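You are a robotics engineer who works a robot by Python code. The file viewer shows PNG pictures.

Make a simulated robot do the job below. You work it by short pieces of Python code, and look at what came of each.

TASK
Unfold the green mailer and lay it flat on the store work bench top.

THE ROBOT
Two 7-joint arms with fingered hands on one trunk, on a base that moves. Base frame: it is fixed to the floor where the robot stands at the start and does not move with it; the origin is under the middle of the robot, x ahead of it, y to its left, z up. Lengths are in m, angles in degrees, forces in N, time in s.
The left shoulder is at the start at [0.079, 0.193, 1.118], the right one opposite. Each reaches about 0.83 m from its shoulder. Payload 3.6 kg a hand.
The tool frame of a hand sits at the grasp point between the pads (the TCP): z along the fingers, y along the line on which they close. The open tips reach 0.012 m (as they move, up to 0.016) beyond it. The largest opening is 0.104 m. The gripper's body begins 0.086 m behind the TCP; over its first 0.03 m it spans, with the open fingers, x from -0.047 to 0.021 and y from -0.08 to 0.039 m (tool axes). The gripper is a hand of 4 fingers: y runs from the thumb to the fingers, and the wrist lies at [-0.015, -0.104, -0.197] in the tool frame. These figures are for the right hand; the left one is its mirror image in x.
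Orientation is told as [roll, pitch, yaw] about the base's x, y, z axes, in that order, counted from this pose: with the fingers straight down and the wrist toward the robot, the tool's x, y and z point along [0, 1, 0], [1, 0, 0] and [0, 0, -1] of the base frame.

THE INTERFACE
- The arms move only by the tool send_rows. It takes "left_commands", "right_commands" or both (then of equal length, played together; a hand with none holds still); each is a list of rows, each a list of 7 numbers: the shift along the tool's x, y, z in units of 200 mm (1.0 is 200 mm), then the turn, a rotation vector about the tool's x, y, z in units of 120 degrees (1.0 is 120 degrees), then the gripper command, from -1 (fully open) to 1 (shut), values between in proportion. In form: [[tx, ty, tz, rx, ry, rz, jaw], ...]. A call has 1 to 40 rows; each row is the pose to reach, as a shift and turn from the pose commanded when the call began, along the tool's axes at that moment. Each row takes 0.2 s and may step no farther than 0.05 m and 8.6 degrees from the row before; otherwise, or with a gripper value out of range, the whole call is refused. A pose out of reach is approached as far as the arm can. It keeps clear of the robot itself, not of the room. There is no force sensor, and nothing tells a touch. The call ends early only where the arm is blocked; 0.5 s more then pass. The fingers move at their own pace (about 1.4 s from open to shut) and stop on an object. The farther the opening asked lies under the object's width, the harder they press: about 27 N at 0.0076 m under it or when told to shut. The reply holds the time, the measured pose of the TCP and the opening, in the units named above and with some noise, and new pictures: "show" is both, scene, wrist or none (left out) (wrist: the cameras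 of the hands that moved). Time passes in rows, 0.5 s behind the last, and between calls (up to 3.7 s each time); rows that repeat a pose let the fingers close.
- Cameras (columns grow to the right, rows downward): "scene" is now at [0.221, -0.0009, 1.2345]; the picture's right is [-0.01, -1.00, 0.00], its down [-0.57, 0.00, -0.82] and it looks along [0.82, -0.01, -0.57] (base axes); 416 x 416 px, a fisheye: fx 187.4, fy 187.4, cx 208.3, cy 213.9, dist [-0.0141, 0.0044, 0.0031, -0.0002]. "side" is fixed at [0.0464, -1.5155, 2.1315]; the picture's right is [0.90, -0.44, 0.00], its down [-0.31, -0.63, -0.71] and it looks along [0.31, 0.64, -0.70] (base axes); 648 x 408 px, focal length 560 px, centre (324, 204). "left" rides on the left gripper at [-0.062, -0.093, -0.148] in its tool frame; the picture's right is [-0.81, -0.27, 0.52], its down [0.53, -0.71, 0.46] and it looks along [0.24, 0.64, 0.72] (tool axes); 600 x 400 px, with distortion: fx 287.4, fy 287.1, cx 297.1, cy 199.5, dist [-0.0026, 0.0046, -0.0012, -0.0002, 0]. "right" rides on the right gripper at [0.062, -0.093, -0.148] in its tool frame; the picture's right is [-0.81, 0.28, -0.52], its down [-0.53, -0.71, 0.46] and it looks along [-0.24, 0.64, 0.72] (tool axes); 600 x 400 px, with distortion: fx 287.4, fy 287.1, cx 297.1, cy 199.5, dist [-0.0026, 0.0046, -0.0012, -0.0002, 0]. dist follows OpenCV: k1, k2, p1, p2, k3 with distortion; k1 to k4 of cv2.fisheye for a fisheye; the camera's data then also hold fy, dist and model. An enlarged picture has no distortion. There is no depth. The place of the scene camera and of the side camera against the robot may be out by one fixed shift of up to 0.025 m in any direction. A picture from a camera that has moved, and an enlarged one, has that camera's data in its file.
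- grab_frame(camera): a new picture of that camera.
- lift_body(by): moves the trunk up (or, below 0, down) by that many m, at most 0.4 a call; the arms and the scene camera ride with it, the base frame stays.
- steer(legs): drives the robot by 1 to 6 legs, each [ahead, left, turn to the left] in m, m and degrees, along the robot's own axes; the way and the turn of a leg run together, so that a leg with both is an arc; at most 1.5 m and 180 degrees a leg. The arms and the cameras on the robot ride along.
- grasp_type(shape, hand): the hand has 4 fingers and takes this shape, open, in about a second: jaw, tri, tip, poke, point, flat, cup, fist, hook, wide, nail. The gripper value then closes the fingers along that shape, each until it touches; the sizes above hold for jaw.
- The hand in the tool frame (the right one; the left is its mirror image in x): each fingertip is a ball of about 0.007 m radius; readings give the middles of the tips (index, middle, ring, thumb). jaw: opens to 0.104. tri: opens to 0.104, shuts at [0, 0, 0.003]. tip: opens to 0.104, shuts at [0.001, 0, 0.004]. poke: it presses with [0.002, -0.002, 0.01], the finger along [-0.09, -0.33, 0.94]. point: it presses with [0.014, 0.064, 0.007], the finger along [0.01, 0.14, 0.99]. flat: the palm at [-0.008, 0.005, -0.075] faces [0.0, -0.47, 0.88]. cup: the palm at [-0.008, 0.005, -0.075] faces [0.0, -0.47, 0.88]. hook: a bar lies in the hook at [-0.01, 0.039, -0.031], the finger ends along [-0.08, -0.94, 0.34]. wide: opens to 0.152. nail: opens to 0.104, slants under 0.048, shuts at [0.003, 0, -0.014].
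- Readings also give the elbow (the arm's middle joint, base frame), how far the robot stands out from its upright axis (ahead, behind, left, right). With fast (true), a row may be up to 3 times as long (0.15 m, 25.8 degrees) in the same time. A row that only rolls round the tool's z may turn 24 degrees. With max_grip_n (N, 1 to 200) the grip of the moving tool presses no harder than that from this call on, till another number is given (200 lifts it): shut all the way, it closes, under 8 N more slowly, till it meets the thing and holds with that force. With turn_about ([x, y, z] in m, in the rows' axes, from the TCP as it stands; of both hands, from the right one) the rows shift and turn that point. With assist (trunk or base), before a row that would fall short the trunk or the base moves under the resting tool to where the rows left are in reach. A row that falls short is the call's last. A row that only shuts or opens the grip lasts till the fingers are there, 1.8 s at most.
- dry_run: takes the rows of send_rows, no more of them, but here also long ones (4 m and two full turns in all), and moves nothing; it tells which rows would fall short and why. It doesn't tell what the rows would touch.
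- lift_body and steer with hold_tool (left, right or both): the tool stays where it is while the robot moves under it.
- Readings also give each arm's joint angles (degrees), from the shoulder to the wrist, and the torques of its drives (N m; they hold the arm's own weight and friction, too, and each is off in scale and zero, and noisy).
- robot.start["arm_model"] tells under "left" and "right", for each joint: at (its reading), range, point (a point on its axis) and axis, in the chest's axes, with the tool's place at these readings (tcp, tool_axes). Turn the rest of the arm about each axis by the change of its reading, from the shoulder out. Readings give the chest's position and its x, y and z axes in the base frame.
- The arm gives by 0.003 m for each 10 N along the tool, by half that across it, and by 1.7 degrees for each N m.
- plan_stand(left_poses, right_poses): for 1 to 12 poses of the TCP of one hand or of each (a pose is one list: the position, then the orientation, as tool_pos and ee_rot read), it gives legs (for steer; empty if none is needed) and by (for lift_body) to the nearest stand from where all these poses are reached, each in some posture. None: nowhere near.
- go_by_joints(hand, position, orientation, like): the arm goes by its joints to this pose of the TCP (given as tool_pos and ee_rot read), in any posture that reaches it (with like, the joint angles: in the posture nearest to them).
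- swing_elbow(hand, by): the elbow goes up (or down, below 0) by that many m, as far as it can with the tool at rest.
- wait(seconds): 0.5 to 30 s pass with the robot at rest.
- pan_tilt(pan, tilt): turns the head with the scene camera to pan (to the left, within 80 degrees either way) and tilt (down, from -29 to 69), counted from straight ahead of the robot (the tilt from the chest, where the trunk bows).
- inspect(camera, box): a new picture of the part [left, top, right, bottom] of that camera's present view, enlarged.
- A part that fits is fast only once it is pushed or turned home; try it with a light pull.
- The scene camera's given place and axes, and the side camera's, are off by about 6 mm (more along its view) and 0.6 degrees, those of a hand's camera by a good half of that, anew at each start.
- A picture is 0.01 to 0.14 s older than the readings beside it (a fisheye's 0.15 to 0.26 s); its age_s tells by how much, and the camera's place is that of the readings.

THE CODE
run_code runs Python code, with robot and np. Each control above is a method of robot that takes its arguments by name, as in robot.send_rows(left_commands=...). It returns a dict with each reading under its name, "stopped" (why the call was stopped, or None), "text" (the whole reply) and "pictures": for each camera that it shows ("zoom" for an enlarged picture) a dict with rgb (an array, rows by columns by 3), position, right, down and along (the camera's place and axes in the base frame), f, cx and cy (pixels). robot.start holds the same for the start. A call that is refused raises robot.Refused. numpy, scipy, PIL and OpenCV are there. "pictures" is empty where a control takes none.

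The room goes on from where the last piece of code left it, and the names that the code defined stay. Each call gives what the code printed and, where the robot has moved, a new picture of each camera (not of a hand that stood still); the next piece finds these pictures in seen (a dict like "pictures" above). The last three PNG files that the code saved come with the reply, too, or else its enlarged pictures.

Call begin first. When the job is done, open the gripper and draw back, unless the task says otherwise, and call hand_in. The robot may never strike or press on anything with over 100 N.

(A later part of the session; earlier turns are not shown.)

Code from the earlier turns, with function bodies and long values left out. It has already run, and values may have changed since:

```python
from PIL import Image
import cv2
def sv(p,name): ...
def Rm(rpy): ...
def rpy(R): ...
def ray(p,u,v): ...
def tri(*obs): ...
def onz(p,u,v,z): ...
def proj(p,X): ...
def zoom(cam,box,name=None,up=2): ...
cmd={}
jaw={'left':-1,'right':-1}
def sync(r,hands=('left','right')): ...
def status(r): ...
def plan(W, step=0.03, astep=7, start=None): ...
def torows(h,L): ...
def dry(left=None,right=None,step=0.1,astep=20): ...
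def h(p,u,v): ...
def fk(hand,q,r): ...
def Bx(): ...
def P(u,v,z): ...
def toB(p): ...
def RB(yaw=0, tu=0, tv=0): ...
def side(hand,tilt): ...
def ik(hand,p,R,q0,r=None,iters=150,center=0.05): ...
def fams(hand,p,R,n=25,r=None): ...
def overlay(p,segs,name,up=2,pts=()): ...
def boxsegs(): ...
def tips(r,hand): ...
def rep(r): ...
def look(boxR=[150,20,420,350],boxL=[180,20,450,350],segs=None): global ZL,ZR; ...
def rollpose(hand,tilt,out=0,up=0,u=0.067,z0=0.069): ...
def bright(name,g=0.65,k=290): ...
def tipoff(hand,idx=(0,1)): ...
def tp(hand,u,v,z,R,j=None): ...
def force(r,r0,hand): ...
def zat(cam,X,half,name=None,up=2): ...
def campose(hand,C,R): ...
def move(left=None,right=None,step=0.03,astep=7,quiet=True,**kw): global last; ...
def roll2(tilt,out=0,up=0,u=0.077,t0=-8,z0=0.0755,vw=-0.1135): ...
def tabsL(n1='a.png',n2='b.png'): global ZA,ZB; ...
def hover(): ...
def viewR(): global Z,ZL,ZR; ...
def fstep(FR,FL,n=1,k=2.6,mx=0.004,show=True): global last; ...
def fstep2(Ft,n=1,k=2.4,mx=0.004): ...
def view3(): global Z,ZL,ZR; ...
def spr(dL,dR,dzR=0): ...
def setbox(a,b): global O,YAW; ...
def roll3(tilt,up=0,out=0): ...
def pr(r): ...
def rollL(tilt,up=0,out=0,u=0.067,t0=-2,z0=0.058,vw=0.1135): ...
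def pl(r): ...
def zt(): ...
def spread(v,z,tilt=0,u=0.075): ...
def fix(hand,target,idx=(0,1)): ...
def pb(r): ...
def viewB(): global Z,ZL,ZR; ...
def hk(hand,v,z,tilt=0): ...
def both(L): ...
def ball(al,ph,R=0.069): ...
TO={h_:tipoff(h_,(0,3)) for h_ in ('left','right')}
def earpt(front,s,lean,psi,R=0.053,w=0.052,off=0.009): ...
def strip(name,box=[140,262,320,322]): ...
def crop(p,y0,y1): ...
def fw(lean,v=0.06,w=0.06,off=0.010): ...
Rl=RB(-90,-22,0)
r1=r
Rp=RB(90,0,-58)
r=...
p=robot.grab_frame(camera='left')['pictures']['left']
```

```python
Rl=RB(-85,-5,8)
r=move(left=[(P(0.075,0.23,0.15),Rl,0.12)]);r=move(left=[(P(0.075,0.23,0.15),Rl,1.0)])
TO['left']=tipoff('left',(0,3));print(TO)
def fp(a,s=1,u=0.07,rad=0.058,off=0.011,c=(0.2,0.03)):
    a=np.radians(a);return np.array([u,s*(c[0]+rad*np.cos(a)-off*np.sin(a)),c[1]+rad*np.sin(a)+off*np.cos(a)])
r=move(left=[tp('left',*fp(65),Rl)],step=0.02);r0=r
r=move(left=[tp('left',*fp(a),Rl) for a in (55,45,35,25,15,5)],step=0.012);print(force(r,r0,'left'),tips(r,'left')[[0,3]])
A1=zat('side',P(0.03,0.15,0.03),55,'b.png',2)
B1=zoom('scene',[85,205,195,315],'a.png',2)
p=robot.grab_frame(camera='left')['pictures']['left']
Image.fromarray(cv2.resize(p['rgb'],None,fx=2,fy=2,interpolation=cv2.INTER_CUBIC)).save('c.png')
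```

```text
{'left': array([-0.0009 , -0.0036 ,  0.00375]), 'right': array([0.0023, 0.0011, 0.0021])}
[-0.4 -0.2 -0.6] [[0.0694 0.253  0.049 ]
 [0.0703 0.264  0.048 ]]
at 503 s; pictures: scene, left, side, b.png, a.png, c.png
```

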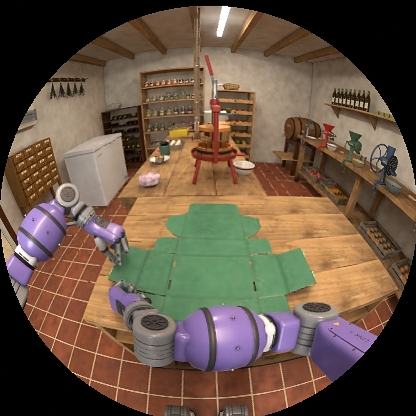

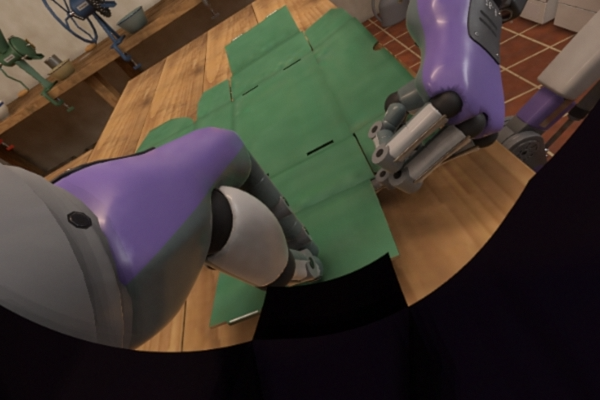

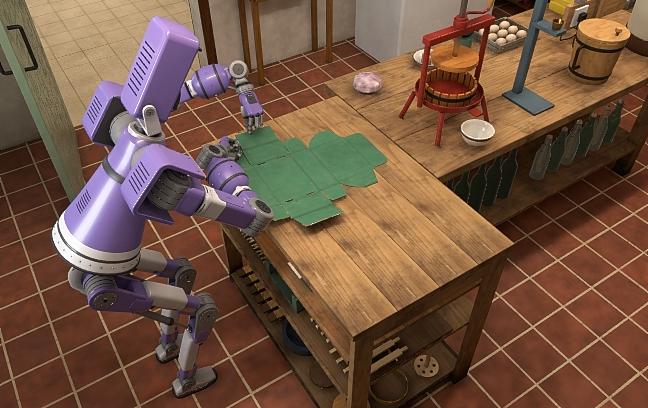

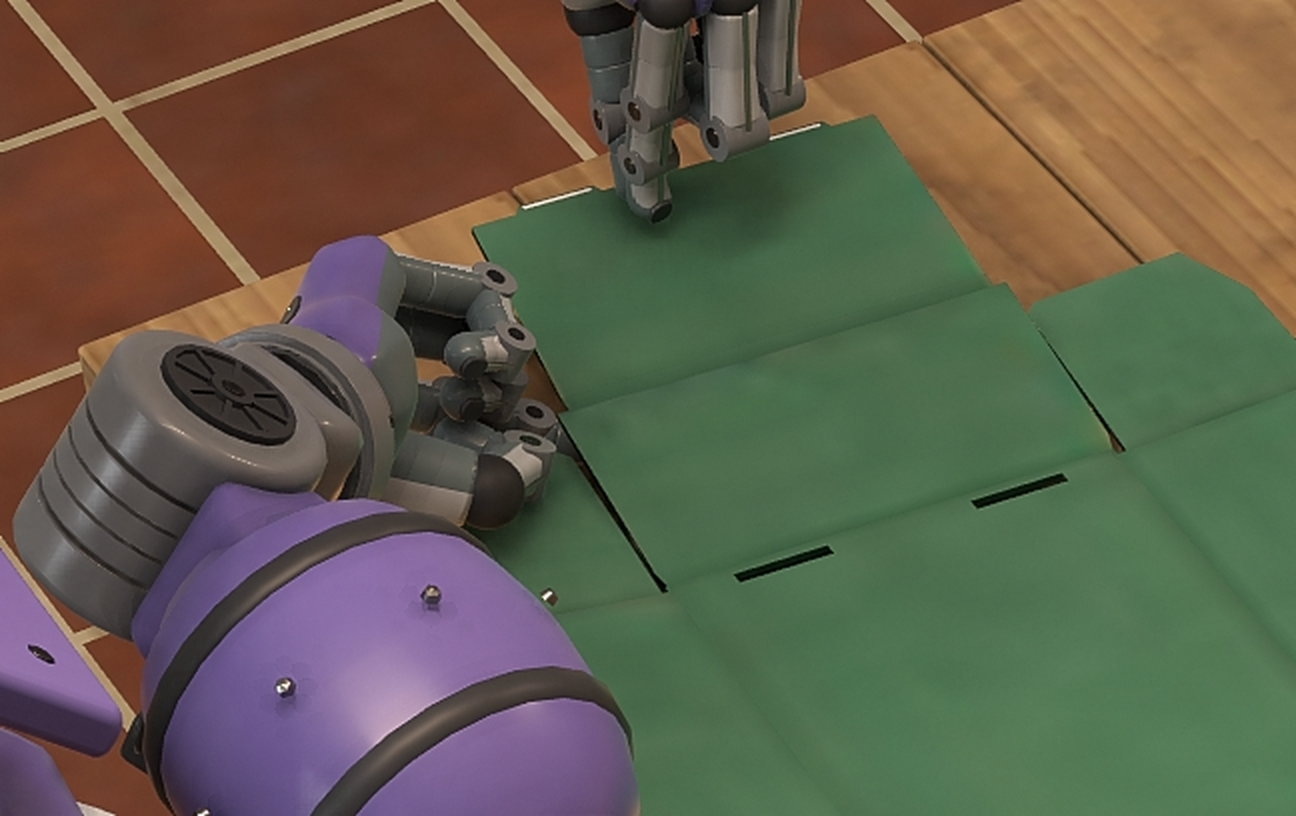

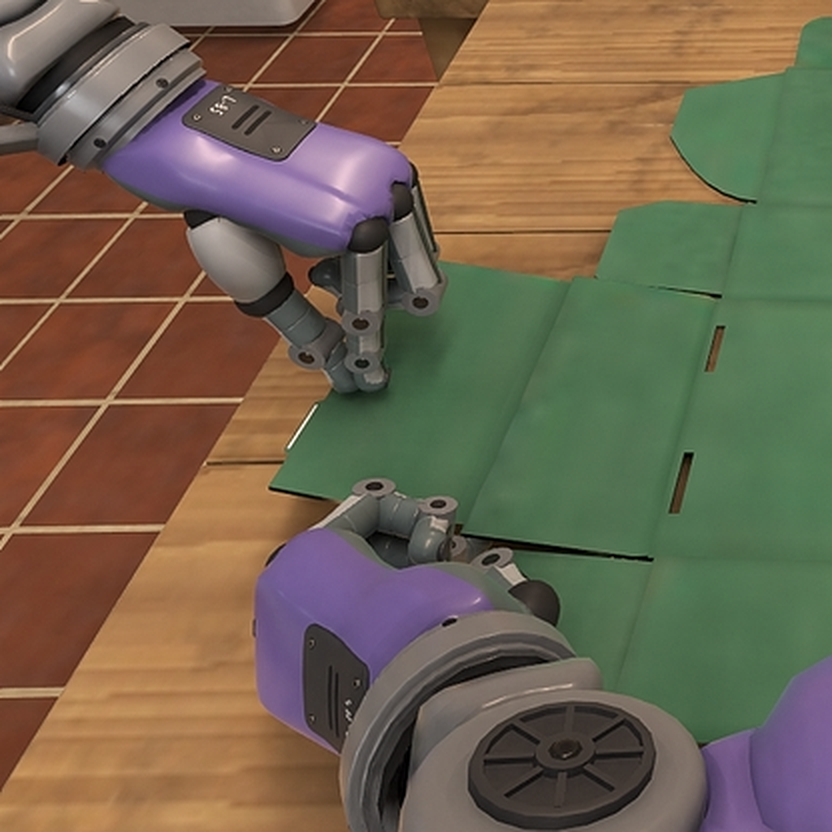

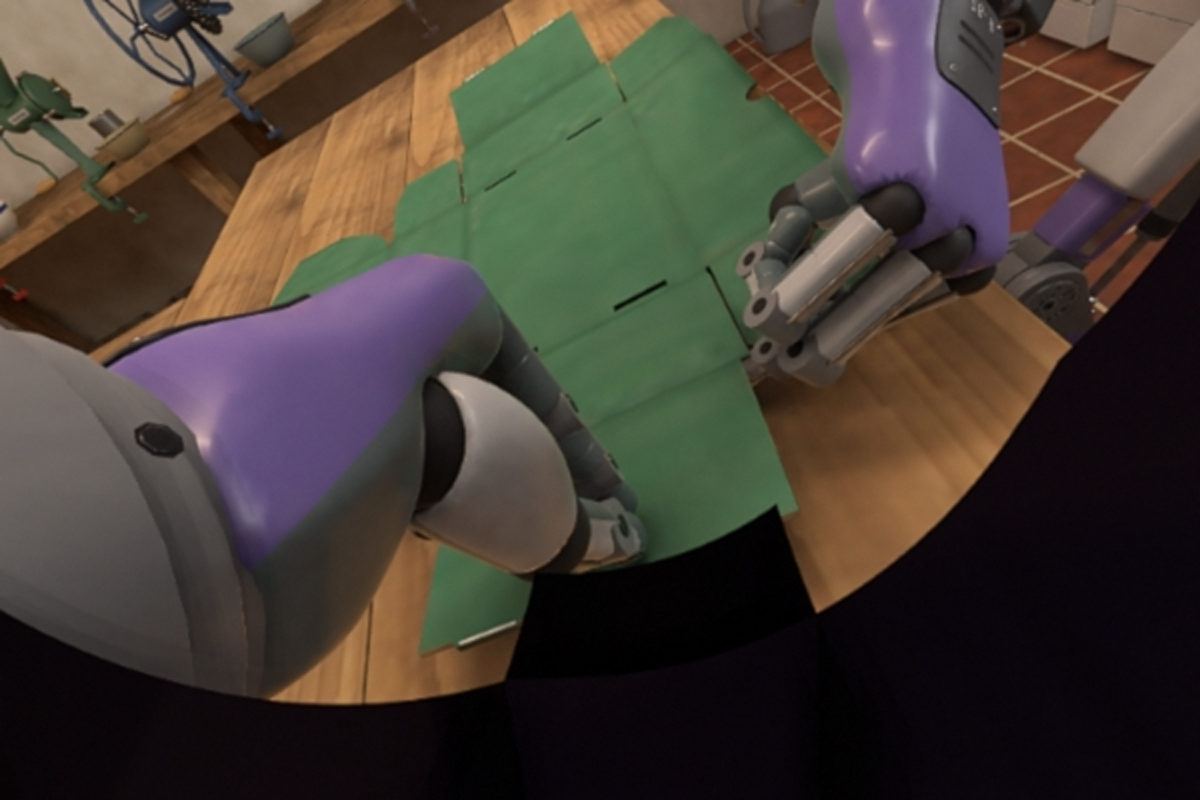

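```python
Rl=RB(-85,-5,15)
r=move(left=[tp('left',0.07,0.245,0.08,Rl),tp('left',0.032,0.245,0.08,Rl),tp('left',0.032,0.26,0.055,Rl)],step=0.02)
r=move(left=[tp('left',0.032,0.262,0.04,Rl),tp('left',0.032,0.262,0.026,Rl)],step=0.008);print(force(r,r0,'left'),tips(r,'left')[[0,3]])
A1=zat('side',P(0.03,0.15,0.03),55,'b.png',2)
B1=zoom('scene',[85,205,195,315],'a.png',2)
p=robot.grab_frame(camera='left')['pictures']['left']
Image.fromarray(cv2.resize(p['rgb'],None,fx=2,fy=2,interpolation=cv2.INTER_CUBIC)).save('c.png')
```

```text
[-0.8  0.2 -1.1] [[0.0289 0.2584 0.0273]
 [0.0345 0.2655 0.0266]]
at 510 s; pictures: scene, left, side, b.png, a.png, c.png
```

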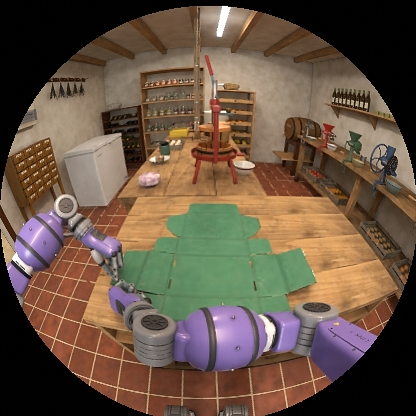

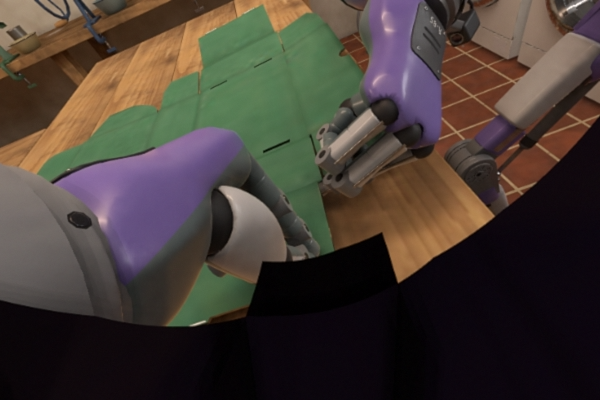

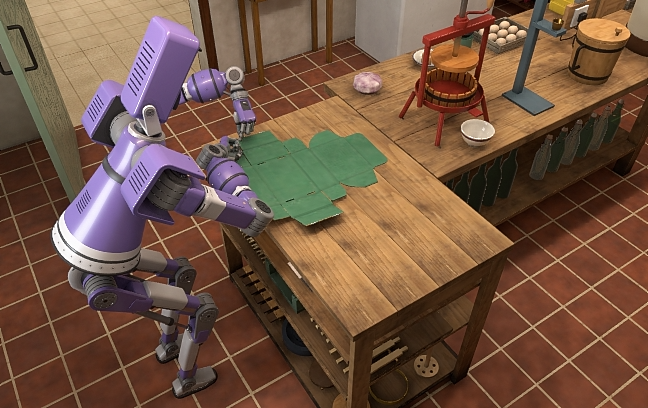

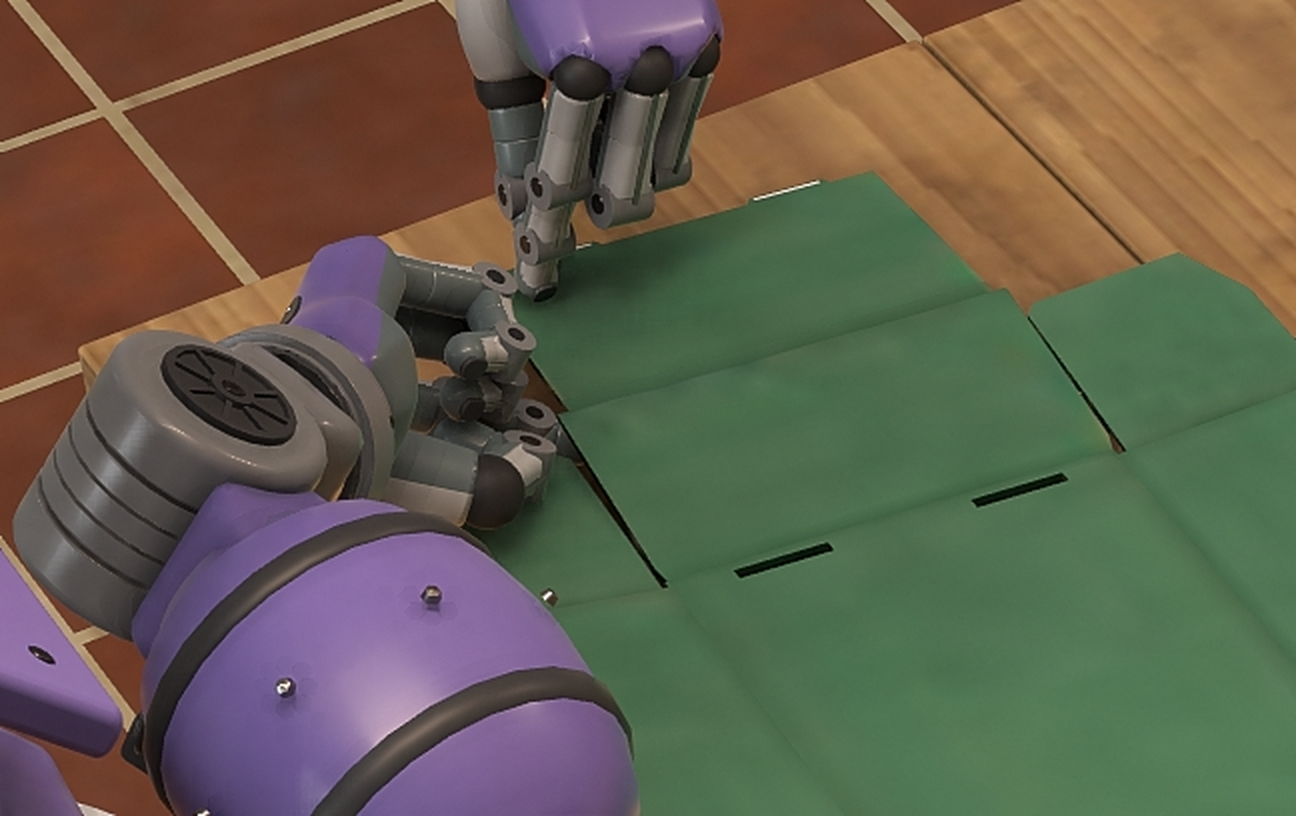

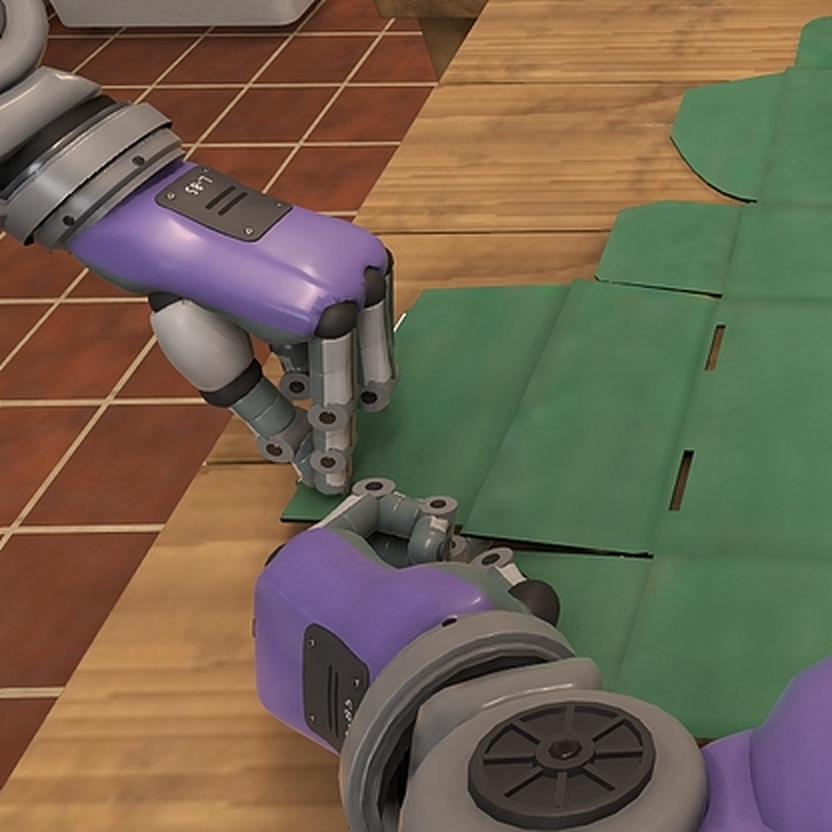

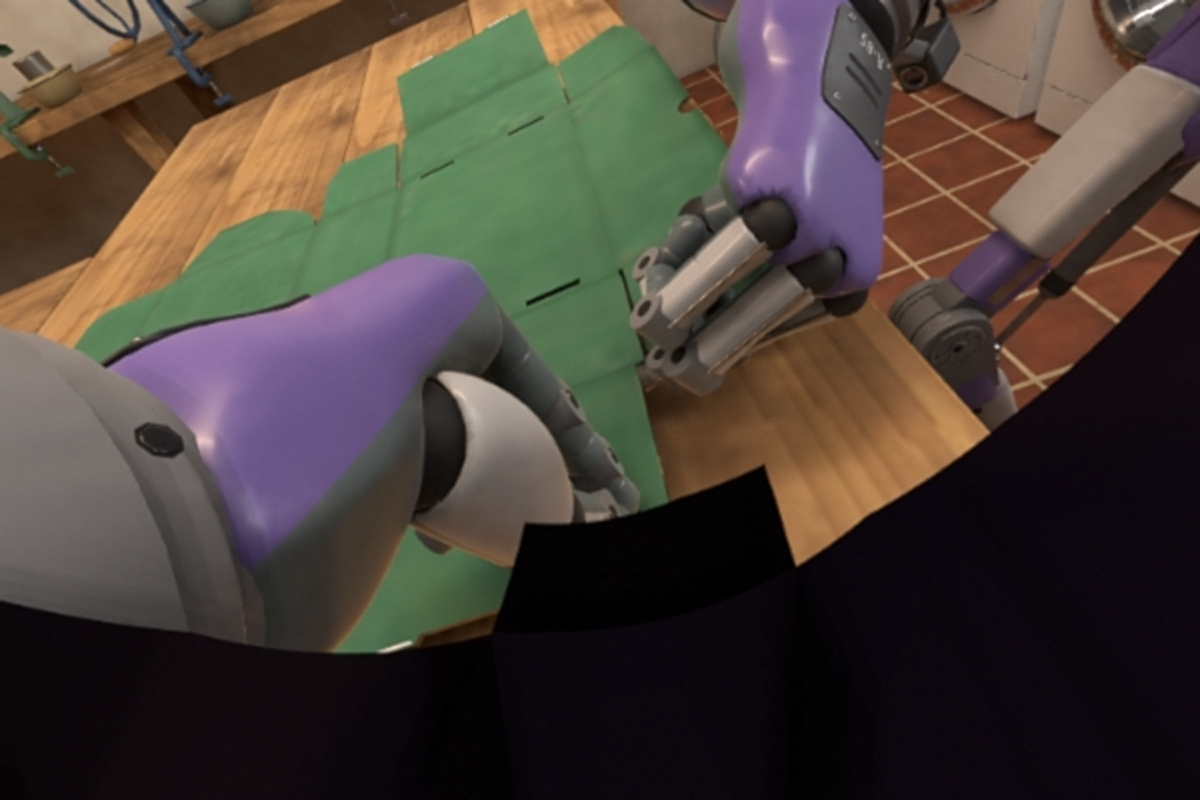

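```python
r=move(left=[tp('left',0.032,0.262,0.020,Rl)],step=0.008);print(force(r,r0,'left'),tips(r,'left')[[0,3]])
robot.wait(seconds=2)
B1=zoom('scene',[85,205,195,315],'a.png',2)
r=move(left=[tp('left',0.035,0.262,0.05,Rl),tp('left',0.08,0.25,0.10,RB(-85,-5,5))],step=0.015)
B1=zoom('scene',[85,205,195,315],'b.png',2)
r=move(right=[tp('right',-0.005,0.195,0.017,Rp),tp('right',-0.025,0.20,0.035,Rp),tp('right',-0.04,0.20,0.07,Rp)],step=0.01)
B1=zoom('scene',[85,205,195,315],'c.png',2)
```

```text
[-1.4  0.6 -0.6] [[0.0299 0.2575 0.0225]
 [0.0355 0.2646 0.0218]]
at 521 s; pictures: scene, right, left, side, a.png, b.png, c.png
```

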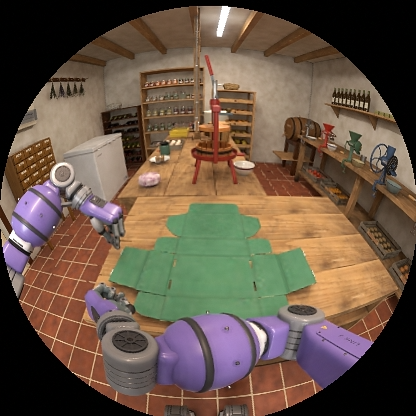

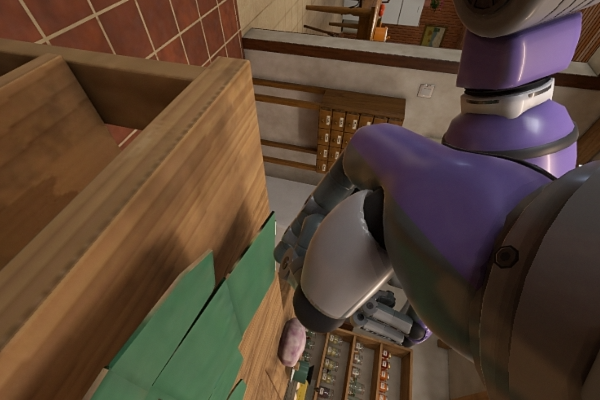

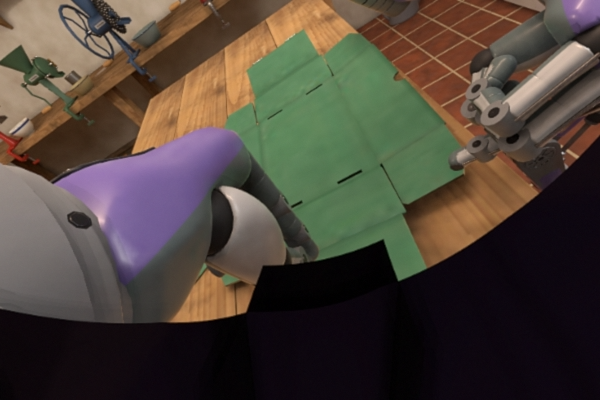

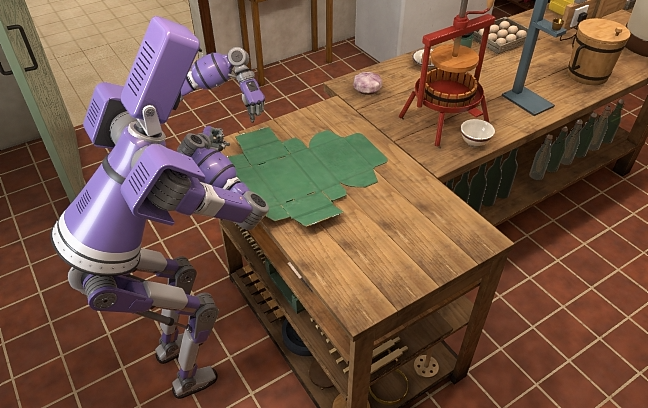

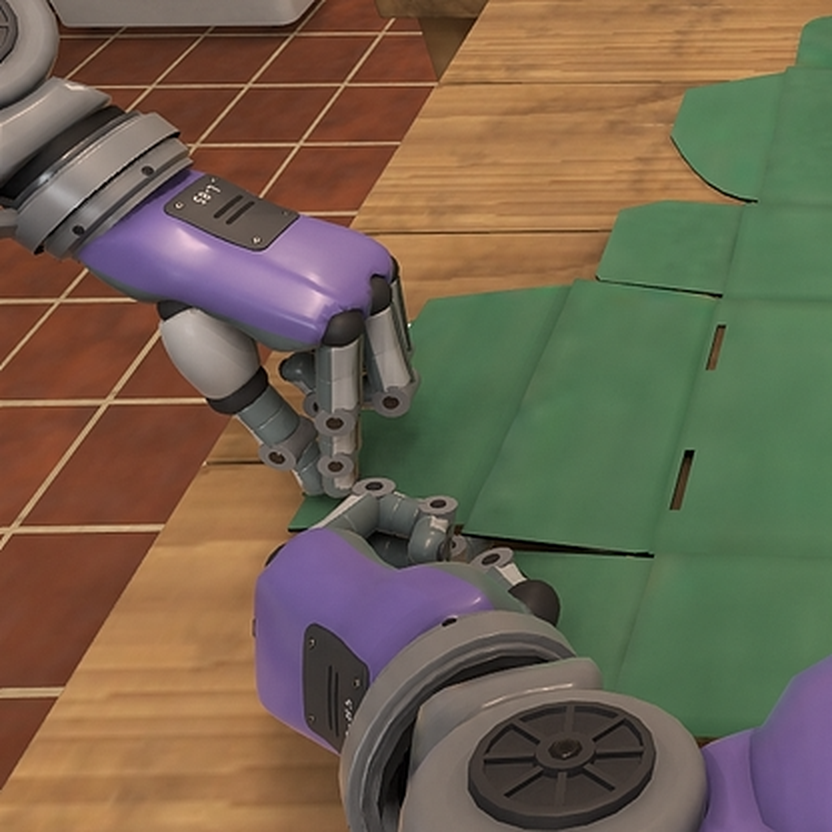

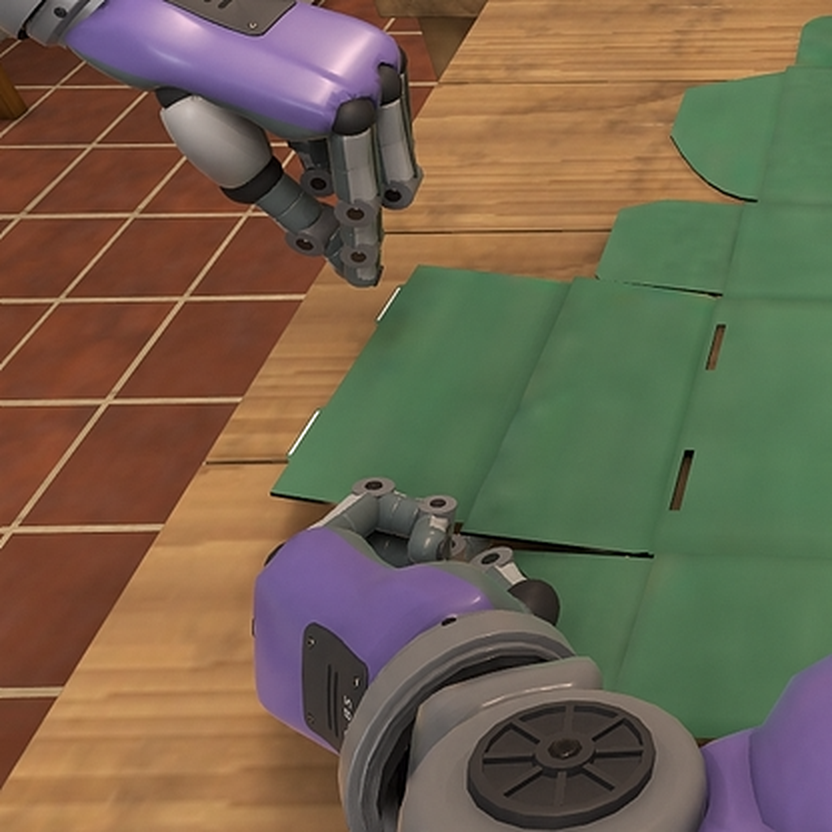

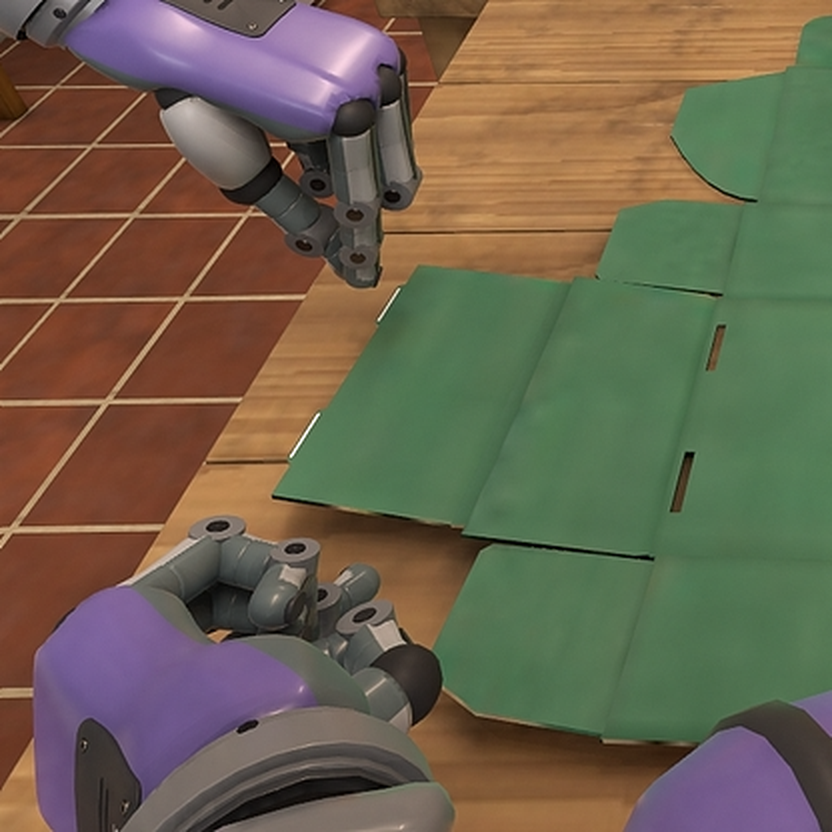

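```python
Rr=RB(80,5)
r=move(right=[tp('right',-0.02,0.10,0.10,RB(88,0,-35)),tp('right',0.04,-0.02,0.06,Rr)]);r1=r
r=move(right=[tp('right',0.04,-0.02,0.02,Rr),tp('right',0.04,-0.02,0.009,Rr)],step=0.012);print(force(r,r1,'right'),tips(r,'right')[0])
Rl=RB(-85,-5,3)
r=move(left=[tp('left',0.076,0.19,0.06,Rl)]);r0=r
r=move(left=[tp('left',0.076,0.19,0.02,Rl),tp('left',0.076,0.19,0.008,Rl)],step=0.012);print(force(r,r0,'left'),tips(r,'left')[[0,3]])
robot.wait(seconds=2)
B1=zoom('scene',[85,205,195,315],'a.png',2)
r=move(left=[tp('left',0.076,0.2,0.10,Rl)],step=0.015)
robot.wait(seconds=1)
B1=zoom('scene',[85,205,195,315],'b.png',2)
A1=zat('side',P(0.076,0.2,0.03),50,'c.png',2)
```

```text
[-0.6 -0.2 -4.8] [ 0.0393 -0.0202  0.0097]
[-0.7 -1.1 -4.3] [[0.076  0.1858 0.0112]
 [0.0812 0.1925 0.0125]]
at 537 s; pictures: scene, right, left, side, a.png, b.png, c.png
```

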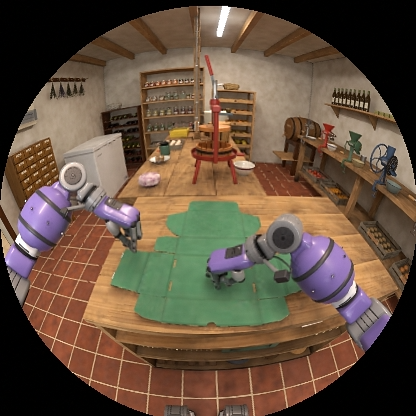

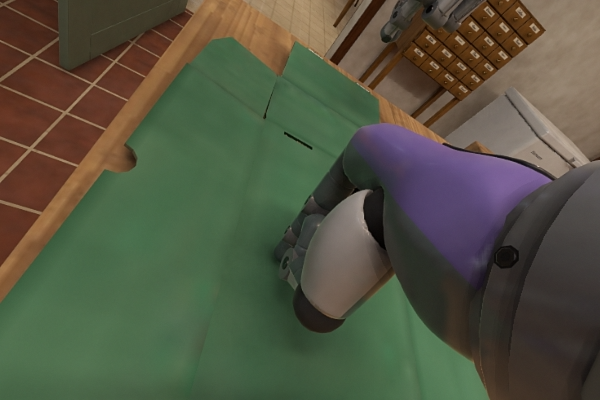

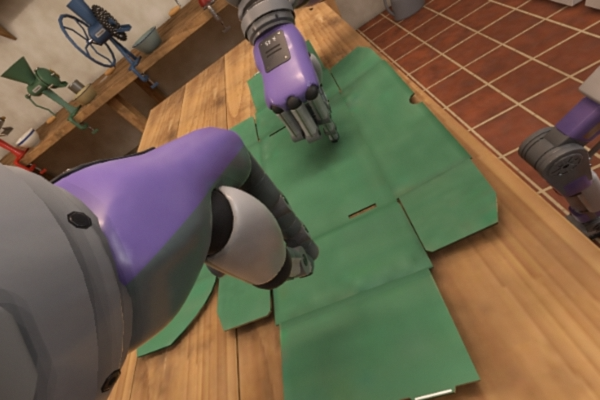

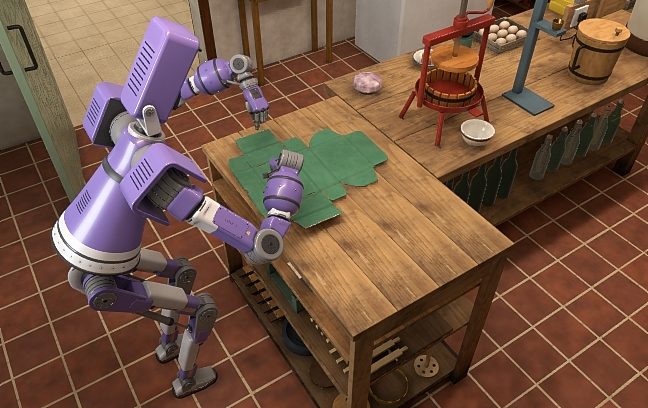

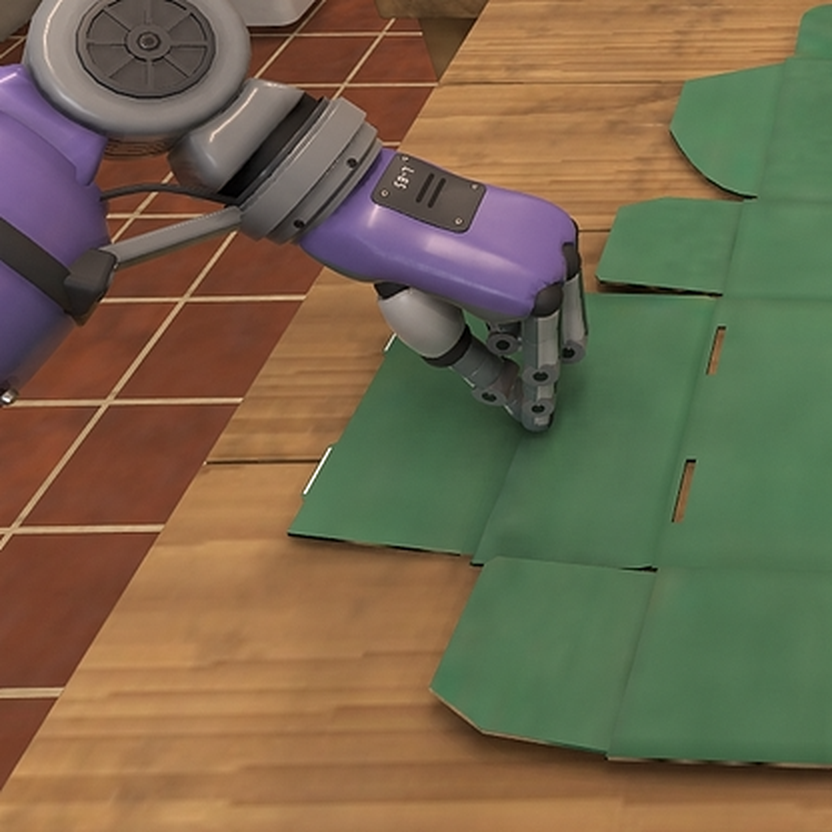

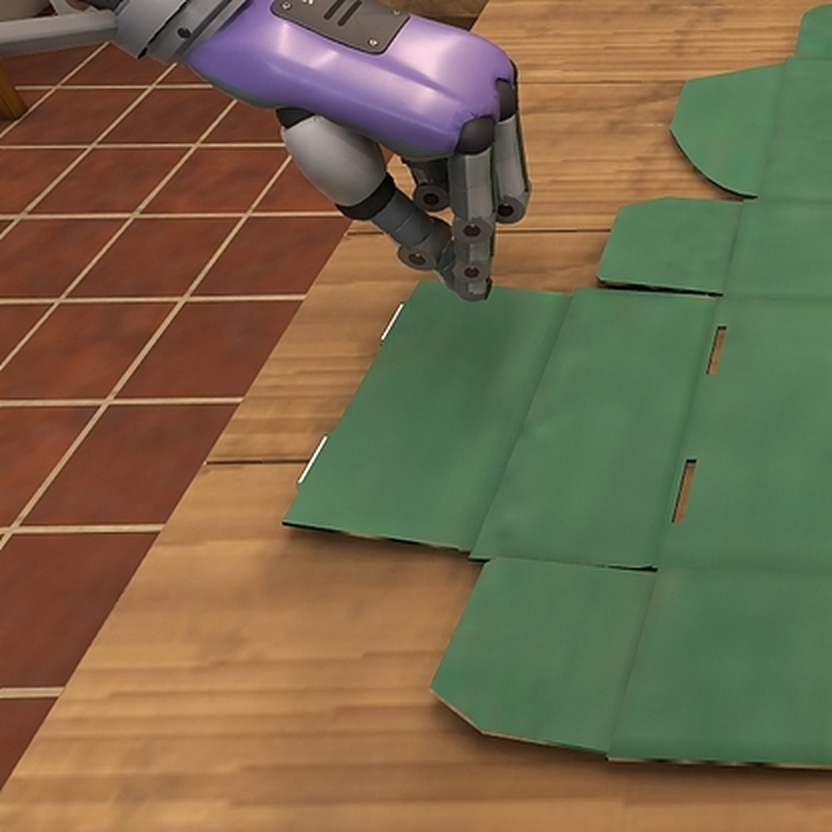

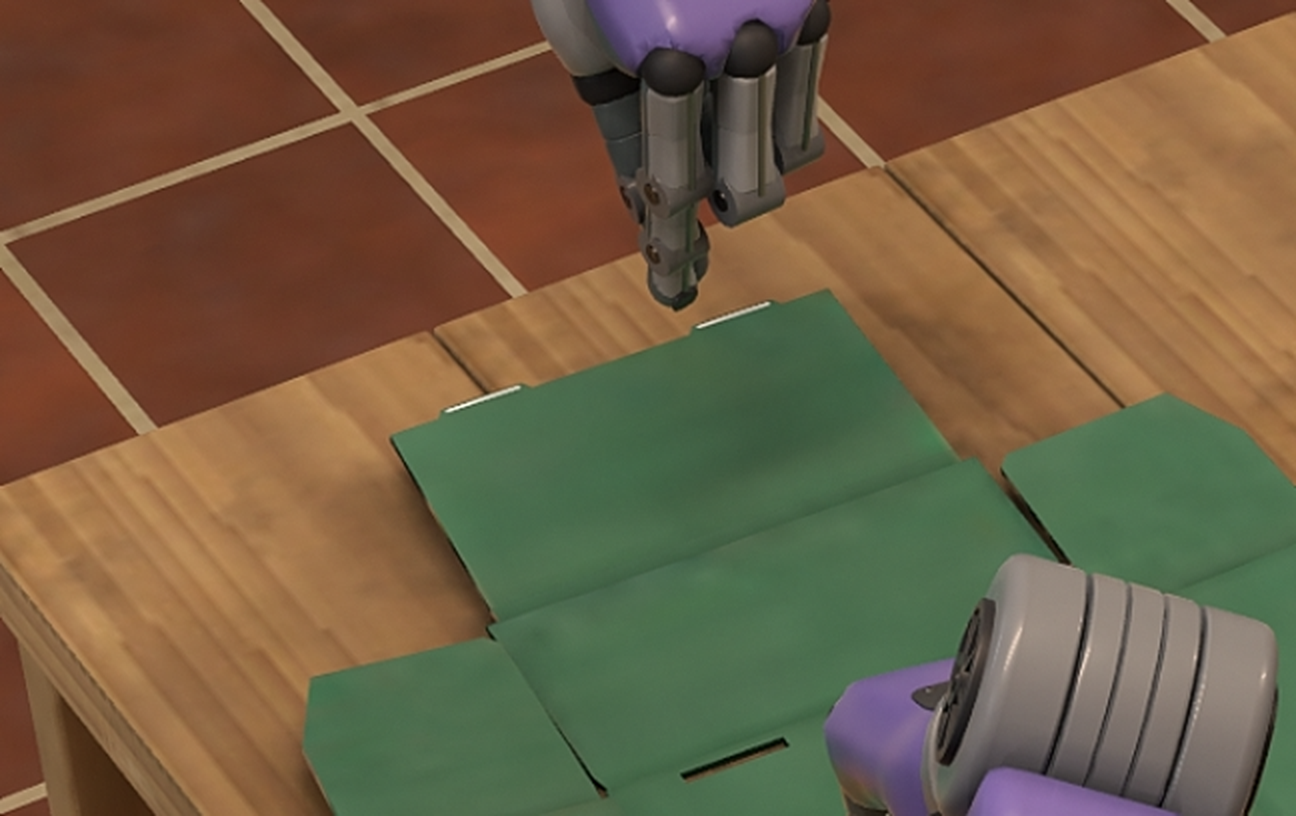

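```python
r=move(right=[tp('right',0.04,-0.02,0.04,Rr),tp('right',0.076,-0.22,0.10,RB(90,0,0))],step=0.03)
r=robot.grasp_type(shape='tip',hand='right');jaw['right']=-1;last=r;sync(r,['right'])
Rl=RB(-80,-5,0)
r=move(left=[tp('left',0.06,0.02,0.06,Rl)],right=[(P(0.076,-0.235,0.085),RB(90,0,0),0.12)]);r0=r
r=move(right=[(P(0.076,-0.235,0.08),RB(90,0,0),0.12)])
r=move(left=[tp('left',0.06,0.02,0.02,Rl),tp('left',0.06,0.02,0.008,Rl)],step=0.012);print(force(r,r0,'left'),tips(r,'left')[[0,3]],tips(r,'right')[[0,3]])
A=zat('side',P(0.076,-0.2,0.03),50,'a.png',2)
B=zoom('scene',[230,225,330,325],'b.png',2)
PR=robot.grab_frame(camera='right')['pictures']['right']
Image.fromarray(cv2.resize(PR['rgb'],None,fx=2,fy=2,interpolation=cv2.INTER_CUBIC)).save('c.png')
```

```text
[-0.3 -2.8 -6.5] [[0.0619 0.0167 0.0123]
 [0.0682 0.023  0.0132]] [[ 0.0753 -0.2057  0.076 ]
 [ 0.0757 -0.266   0.0776]]
at 548 s; pictures: scene, right, left, side, a.png, b.png, c.png
```

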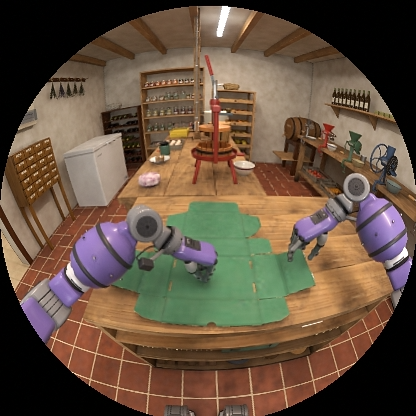

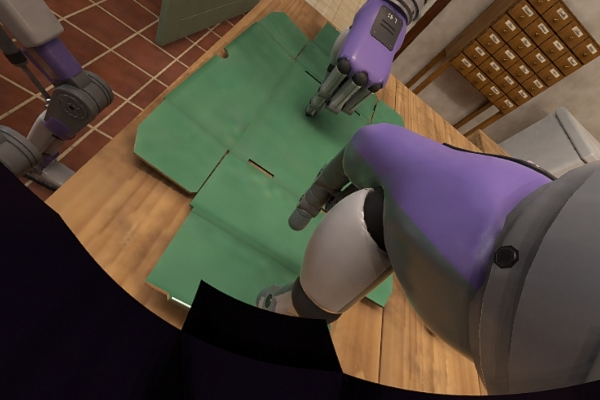

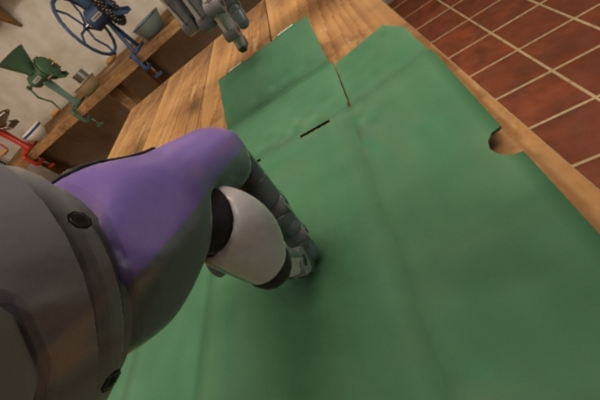

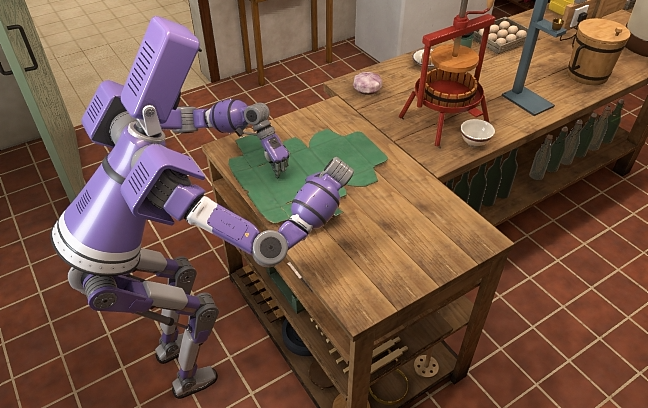

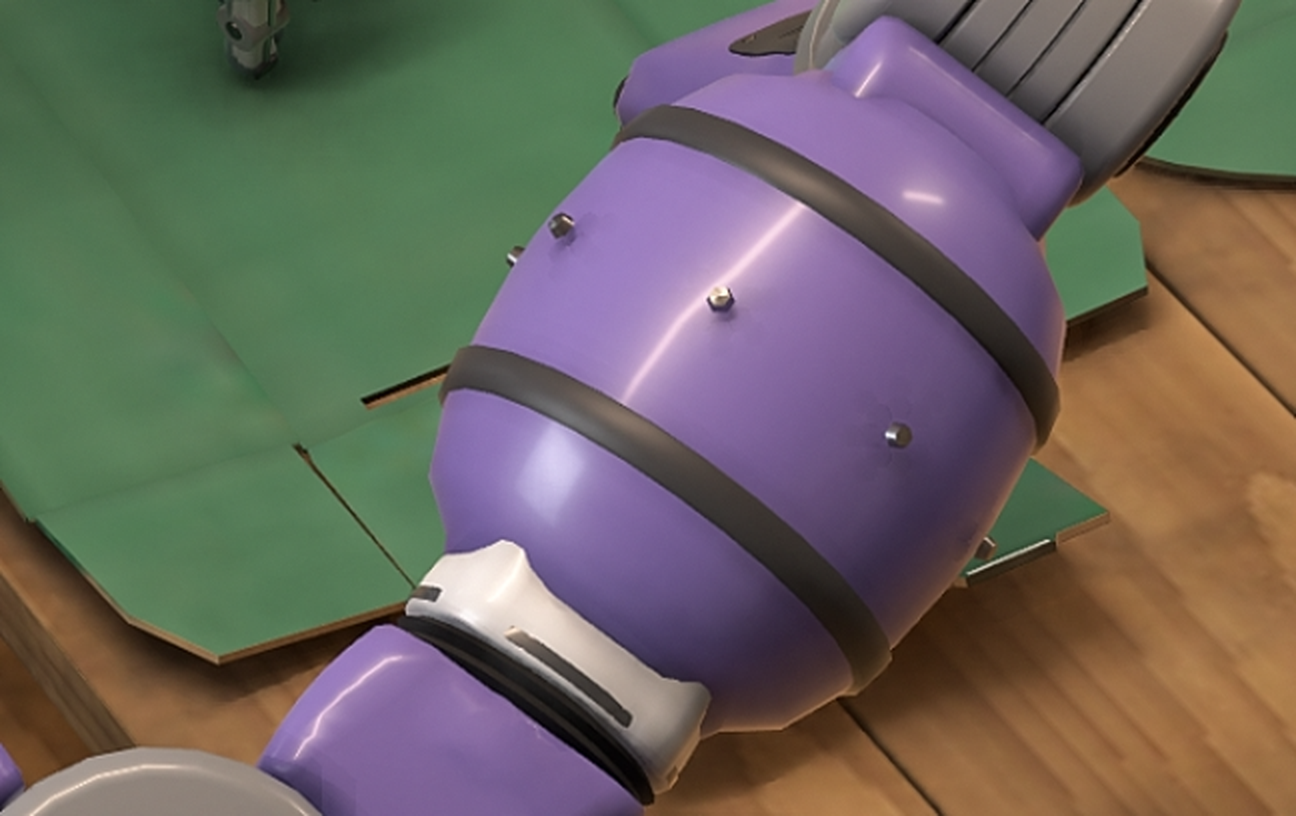

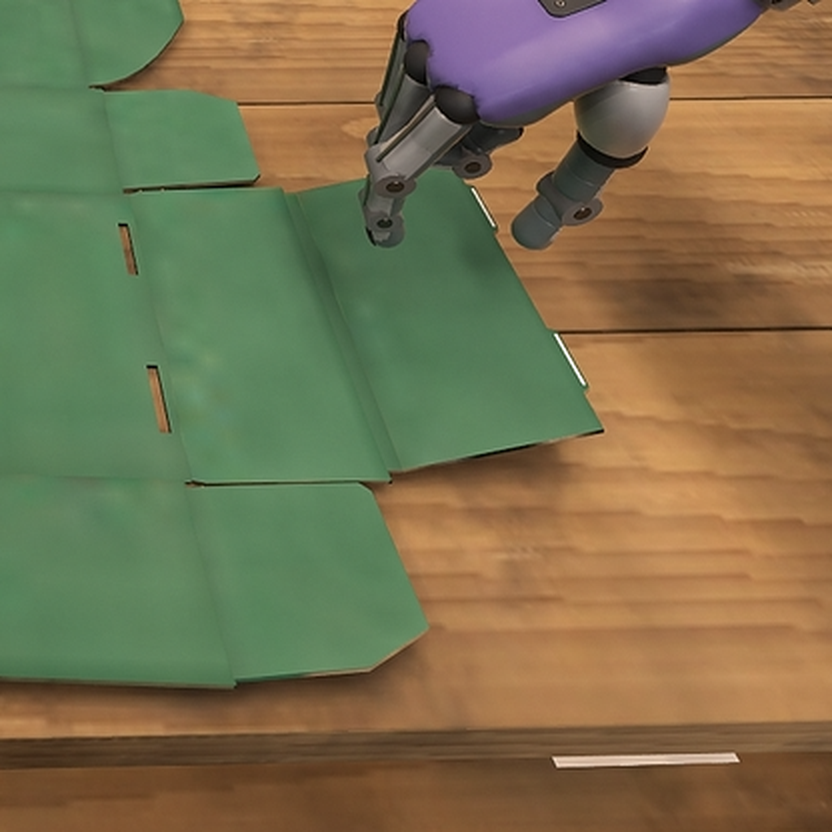

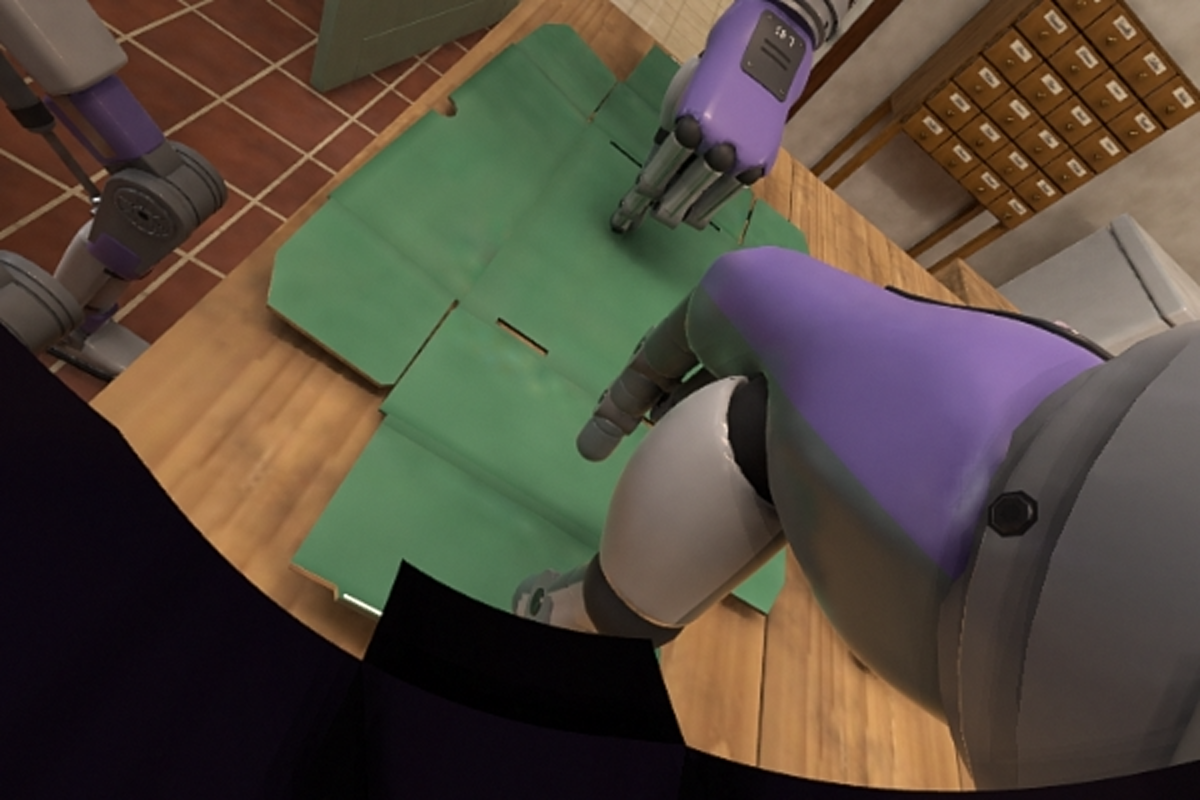

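```python
for nm,q,z in [('slotF0',(498,319),0.819),('slotF1',(547,354),0.819),('corner',(457,302),0.819),('wallF',(380,409),0.823),('flapF',(293,563),0.846)]:
    print(nm,toB(onz(PR,q[0]/2,q[1]/2,z)))
Rr=RB(90,0,0)
r=move(right=[(P(0.077,-0.237,0.05),Rr,0.12)]);r1=r
r=move(right=[(P(0.077,-0.237,0.017),Rr,0.12)],step=0.012);print(force(r,r1,'right'),tips(r,'right')[[0,3]])
r=move(right=[(P(0.077,-0.237,0.008),Rr,0.12)],step=0.01);print(force(r,r1,'right'),tips(r,'right')[[0,3]])
robot.wait(seconds=2)
B=zoom('scene',[230,225,330,325],'a.png',2)
r=move(right=[(P(0.077,-0.237,0.08),Rr,0.12)],step=0.015)
B=zoom('scene',[230,225,330,325],'b.png',2)
```

```text
slotF0 [ 0.023  -0.1138 -0.0015]
slotF1 [ 0.055  -0.1152 -0.0015]
corner [ 0.001  -0.12   -0.0015]
wallF [ 0.0011 -0.1984  0.0025]
flapF [ 0.0081 -0.2738  0.0255]
[-0.2  0.5 -0.7] [[ 0.0774 -0.2062  0.0132]
 [ 0.0778 -0.2665  0.0148]]
[  0.6   0.1 -13.7] [[ 0.0736 -0.2077  0.0107]
 [ 0.076  -0.267   0.0121]]
at 556 s; pictures: scene, side, a.png, b.png
```

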